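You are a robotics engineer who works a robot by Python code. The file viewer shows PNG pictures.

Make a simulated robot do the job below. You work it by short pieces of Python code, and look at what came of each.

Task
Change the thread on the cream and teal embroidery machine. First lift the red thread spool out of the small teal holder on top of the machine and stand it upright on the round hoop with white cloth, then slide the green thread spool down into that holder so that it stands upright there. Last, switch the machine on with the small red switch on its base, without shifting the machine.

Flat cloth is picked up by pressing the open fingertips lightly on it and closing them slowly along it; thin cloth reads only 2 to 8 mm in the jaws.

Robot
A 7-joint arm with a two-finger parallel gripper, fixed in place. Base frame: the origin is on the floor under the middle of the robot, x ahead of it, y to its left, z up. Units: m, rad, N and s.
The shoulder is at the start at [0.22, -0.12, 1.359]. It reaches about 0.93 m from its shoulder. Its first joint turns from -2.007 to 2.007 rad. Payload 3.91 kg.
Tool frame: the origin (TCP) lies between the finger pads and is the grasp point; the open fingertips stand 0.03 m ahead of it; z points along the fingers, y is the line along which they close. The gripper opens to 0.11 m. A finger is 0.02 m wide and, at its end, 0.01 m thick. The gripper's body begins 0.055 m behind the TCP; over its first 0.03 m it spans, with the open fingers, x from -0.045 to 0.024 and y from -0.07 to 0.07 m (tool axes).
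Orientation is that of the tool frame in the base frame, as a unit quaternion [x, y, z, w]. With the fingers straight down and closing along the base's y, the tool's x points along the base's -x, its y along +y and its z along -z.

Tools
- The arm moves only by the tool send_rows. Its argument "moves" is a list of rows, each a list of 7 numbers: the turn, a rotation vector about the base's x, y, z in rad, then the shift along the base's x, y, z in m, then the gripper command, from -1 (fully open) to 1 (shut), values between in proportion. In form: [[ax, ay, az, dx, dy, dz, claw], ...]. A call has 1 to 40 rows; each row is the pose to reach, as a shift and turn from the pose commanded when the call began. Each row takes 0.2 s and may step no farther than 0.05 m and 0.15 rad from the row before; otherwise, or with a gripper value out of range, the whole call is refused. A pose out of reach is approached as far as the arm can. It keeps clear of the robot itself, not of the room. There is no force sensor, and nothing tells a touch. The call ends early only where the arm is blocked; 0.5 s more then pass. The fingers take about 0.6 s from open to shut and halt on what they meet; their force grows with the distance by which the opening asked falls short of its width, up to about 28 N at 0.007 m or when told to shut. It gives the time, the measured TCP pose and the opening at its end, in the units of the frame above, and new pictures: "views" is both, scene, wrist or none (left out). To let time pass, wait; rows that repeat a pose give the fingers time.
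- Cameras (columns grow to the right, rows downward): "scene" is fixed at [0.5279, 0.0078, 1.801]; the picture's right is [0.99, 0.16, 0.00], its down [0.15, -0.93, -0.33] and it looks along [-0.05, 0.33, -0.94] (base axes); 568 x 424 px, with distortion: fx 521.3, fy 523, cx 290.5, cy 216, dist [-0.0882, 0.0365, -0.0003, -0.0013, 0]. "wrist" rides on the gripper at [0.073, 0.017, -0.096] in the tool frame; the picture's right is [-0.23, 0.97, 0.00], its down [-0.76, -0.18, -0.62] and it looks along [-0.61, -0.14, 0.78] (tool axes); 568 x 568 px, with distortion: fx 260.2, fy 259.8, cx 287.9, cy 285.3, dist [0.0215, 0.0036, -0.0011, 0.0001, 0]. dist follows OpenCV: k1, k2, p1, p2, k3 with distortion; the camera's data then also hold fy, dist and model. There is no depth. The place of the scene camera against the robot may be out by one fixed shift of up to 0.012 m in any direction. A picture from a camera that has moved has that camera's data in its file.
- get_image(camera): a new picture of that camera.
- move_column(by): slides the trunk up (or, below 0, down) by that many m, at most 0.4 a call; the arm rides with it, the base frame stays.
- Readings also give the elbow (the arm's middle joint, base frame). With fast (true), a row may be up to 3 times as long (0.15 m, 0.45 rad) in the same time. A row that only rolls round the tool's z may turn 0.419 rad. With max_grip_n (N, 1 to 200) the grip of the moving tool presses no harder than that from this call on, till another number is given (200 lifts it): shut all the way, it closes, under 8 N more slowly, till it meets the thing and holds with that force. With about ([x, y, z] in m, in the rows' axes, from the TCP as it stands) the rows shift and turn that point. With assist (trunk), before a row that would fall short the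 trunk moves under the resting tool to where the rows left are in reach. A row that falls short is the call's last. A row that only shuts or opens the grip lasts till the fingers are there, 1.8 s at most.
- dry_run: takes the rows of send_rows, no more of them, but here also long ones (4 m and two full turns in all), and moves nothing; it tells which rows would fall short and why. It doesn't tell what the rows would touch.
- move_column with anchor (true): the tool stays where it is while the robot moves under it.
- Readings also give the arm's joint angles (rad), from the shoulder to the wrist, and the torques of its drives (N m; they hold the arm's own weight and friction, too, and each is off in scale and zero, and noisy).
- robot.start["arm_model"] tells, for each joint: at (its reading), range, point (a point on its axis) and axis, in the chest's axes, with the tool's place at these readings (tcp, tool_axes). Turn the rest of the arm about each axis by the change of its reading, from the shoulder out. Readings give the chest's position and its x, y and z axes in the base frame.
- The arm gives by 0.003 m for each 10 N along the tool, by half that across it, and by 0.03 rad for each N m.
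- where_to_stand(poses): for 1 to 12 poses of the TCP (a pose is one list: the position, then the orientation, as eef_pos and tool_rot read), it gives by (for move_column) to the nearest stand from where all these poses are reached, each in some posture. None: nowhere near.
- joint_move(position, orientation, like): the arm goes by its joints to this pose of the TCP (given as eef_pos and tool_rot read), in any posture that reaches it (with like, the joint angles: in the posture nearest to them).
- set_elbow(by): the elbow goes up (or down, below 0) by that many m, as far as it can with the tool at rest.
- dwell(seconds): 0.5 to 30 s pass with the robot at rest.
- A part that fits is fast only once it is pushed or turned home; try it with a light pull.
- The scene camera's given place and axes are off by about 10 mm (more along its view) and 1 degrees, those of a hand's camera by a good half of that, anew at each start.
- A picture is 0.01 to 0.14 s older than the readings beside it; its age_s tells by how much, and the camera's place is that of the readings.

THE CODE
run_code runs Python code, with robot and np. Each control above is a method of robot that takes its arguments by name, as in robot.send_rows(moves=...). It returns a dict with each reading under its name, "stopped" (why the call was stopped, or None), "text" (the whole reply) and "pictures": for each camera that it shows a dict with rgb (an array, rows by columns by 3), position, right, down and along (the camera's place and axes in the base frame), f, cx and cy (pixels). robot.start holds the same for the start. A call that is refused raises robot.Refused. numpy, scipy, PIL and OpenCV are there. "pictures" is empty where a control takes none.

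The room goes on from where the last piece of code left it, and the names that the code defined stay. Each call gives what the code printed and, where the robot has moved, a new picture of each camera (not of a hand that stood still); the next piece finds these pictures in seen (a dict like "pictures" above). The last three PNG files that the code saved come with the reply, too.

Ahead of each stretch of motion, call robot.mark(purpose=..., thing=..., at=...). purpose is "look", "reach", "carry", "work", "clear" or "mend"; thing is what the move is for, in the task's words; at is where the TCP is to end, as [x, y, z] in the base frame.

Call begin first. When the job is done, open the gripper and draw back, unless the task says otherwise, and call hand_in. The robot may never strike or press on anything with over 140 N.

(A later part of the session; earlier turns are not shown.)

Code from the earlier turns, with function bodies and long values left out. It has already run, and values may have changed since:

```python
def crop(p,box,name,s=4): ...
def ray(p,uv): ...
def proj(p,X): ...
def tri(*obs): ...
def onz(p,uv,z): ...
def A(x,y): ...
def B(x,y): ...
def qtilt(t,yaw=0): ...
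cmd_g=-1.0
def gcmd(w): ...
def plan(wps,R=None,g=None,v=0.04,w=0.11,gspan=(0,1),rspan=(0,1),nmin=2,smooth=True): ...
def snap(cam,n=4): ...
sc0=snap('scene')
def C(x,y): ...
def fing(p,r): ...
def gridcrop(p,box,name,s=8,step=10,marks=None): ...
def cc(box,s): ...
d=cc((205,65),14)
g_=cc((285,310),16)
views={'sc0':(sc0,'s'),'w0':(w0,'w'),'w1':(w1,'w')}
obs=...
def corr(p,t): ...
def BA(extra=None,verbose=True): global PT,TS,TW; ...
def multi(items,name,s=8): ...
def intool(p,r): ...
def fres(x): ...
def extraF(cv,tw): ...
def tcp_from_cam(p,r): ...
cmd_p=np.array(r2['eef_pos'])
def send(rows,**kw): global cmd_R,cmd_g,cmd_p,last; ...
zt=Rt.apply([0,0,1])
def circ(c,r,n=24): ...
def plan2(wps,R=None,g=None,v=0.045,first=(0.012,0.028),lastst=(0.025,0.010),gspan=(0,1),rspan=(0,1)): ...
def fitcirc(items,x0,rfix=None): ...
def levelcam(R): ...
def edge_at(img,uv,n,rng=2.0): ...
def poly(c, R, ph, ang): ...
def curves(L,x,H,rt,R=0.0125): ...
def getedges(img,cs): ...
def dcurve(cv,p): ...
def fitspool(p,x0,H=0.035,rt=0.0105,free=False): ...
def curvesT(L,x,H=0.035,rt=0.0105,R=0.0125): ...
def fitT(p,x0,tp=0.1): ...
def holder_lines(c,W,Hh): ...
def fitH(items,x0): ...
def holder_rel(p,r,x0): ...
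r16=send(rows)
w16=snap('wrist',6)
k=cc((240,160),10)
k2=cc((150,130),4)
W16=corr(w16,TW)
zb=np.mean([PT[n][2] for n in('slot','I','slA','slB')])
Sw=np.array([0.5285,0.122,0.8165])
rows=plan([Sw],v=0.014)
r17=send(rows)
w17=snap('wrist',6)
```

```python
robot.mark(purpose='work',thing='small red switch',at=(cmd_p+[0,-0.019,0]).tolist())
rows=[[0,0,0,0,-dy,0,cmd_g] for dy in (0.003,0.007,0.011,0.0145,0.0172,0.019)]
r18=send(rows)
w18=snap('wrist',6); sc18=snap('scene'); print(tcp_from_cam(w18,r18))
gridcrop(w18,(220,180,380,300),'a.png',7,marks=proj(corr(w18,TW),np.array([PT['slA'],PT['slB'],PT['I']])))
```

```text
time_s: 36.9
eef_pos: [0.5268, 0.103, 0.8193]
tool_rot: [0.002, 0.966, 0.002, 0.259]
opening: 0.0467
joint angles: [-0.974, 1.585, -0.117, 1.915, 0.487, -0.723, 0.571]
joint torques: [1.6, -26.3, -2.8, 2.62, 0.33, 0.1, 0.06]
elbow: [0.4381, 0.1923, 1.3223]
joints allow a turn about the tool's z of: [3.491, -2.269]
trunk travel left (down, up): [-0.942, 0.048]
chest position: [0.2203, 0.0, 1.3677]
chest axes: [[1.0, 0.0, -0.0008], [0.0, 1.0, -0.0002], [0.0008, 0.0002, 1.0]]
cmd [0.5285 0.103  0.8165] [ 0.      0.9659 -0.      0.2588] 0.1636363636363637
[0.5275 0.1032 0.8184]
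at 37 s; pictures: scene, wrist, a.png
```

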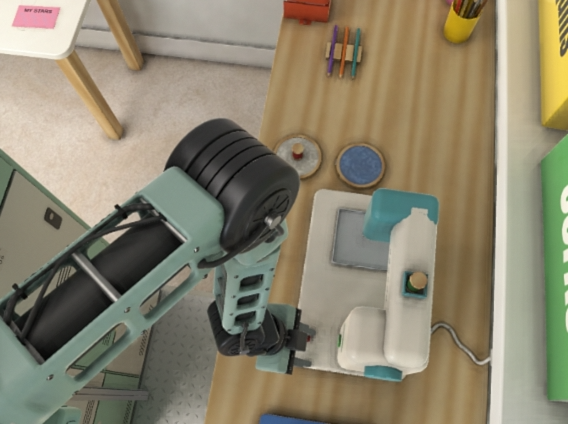

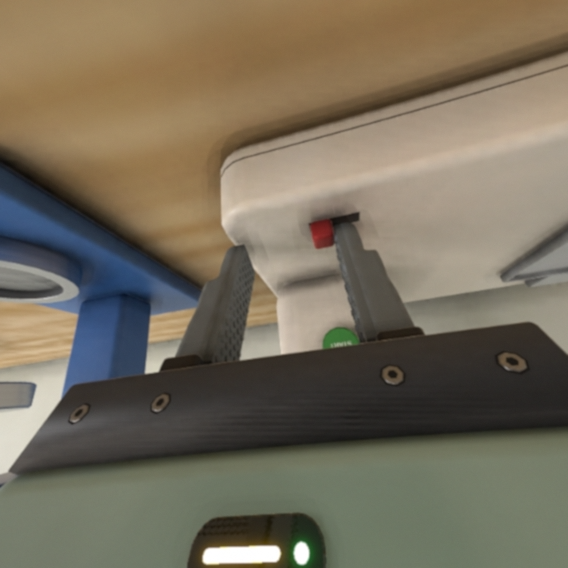

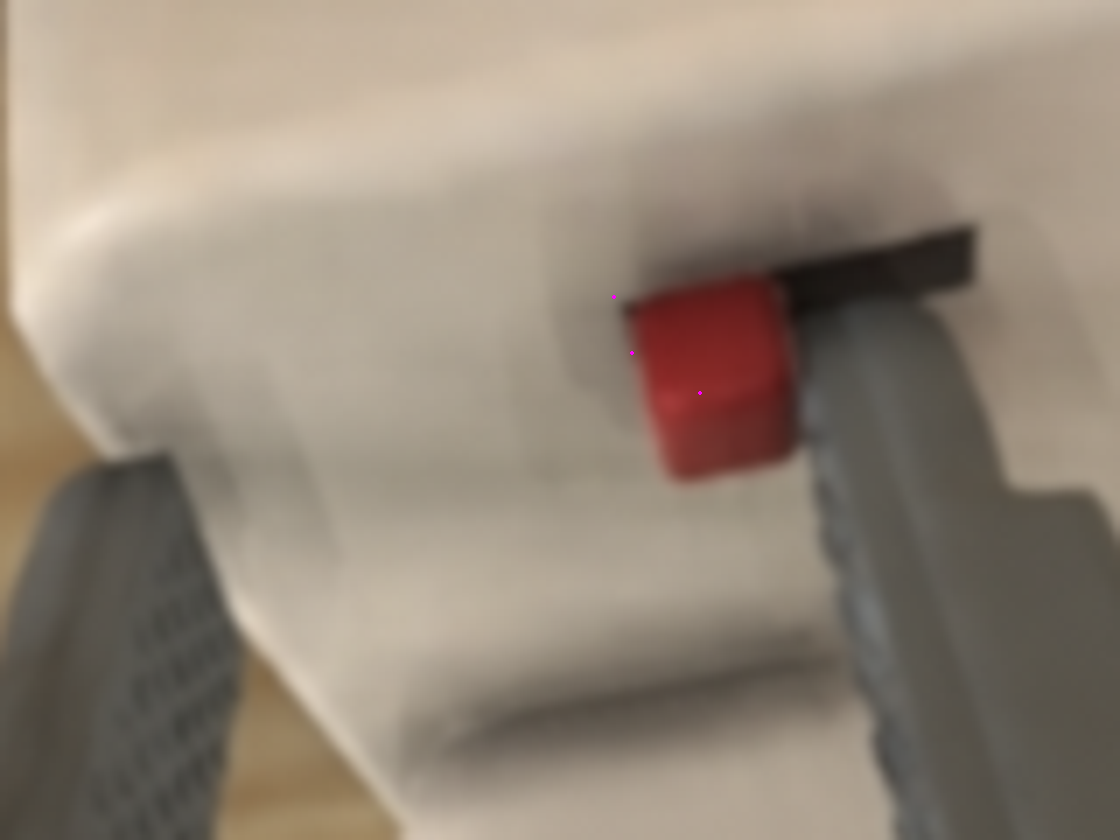

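```python
p0=cmd_p.copy(); end=np.array([0.41,0.13,1.0])
robot.mark(purpose='clear',thing='small red switch',at=end.tolist())
rows=plan2([p0-0.025*zt+[0,0.004,0],p0-0.07*zt+[0,0.009,0],end],g=-1.0,first=(0.008,0.018,0.03),lastst=(0.028,0.012),v=0.04,gspan=(0.2,0.9))
print(robot.dry_run(moves=rows)['text'])
r19=send(rows)
w19=snap('wrist',6); sc19=snap('scene',6)
gridcrop(w19,(180,110,420,360),'a.png',4)
multi([(sc0,(250,120,450,390)),(sc19,(250,120,450,390))],'b.png',4)
```

```text
every row is in reach
time_s: 39.7
eef_pos: [0.41, 0.1297, 1.002]
tool_rot: [0.001, 0.966, 0.001, 0.26]
opening: 0.1093
joint angles: [-1.244, 1.1, -0.005, 2.429, 0.775, -0.737, 0.569]
joint torques: [0.06, -26.19, -1.5, 1.86, 0.23, -0.17, -0.01]
elbow: [0.3356, 0.2187, 1.5042]
joints allow a turn about the tool's z of: [3.665, -1.047]
trunk travel left (down, up): [-0.942, 0.048]
chest position: [0.2201, 0.0, 1.3677]
chest axes: [[1.0, 0.0, -0.0006], [0.0, 1.0, -0.0001], [0.0006, 0.0001, 1.0]]
cmd [0.41 0.13 1.  ] [ 0.      0.9659 -0.      0.2588] -0.9999999999999999
at 40 s; pictures: scene, wrist, a.png, b.png
```

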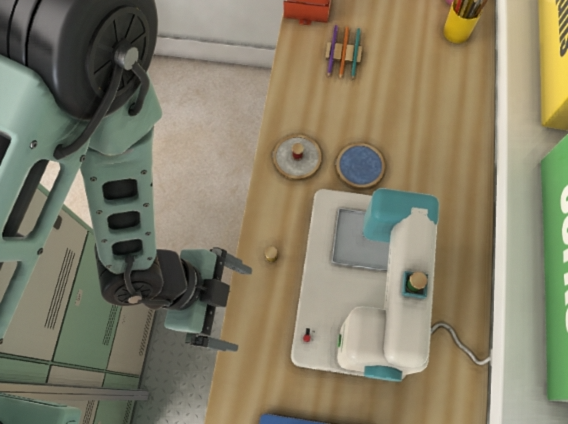

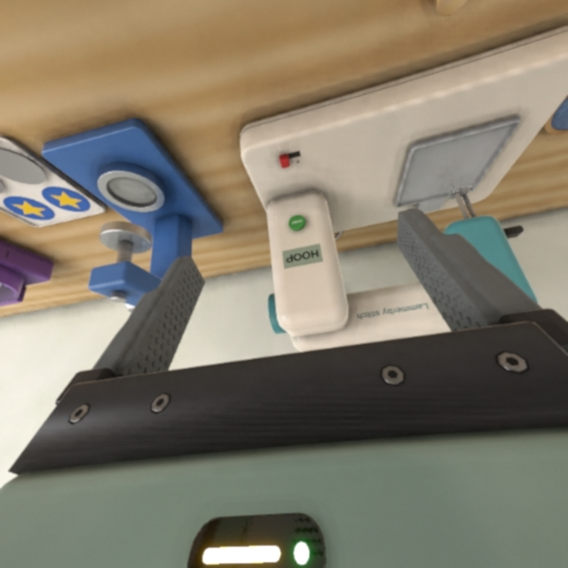

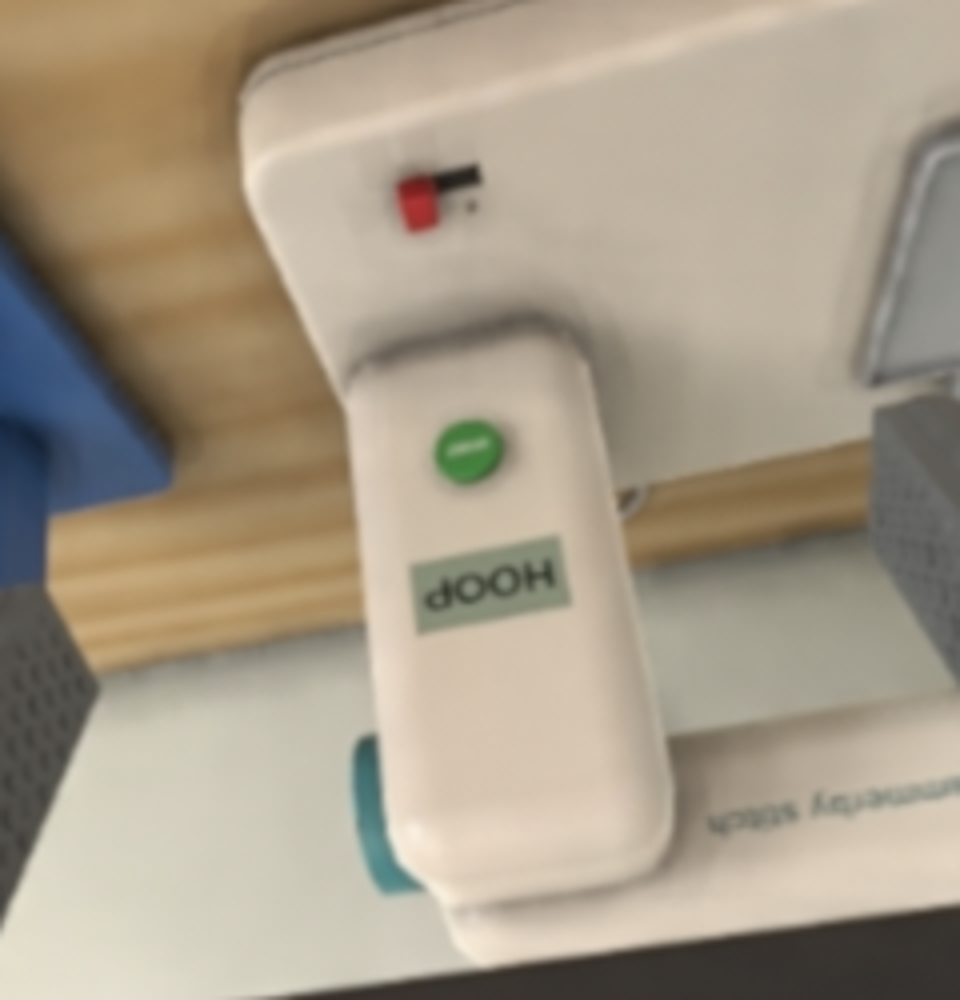

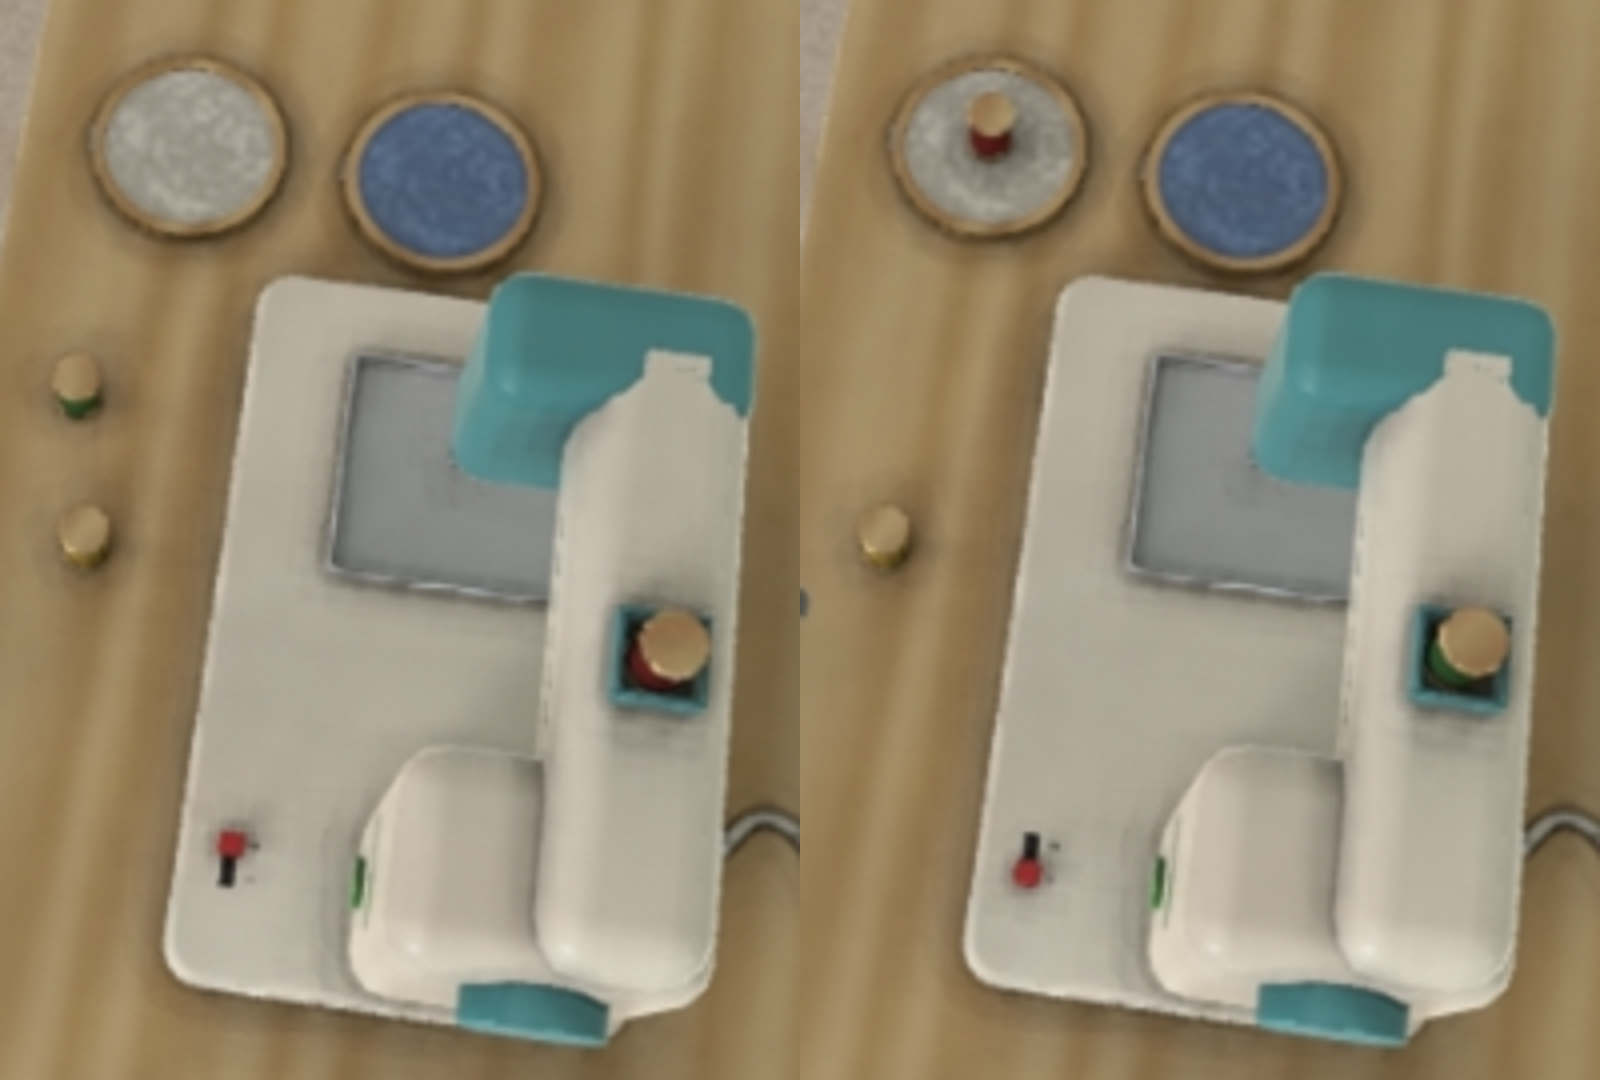

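Request:
hand_in()

```text
Handed in.
```

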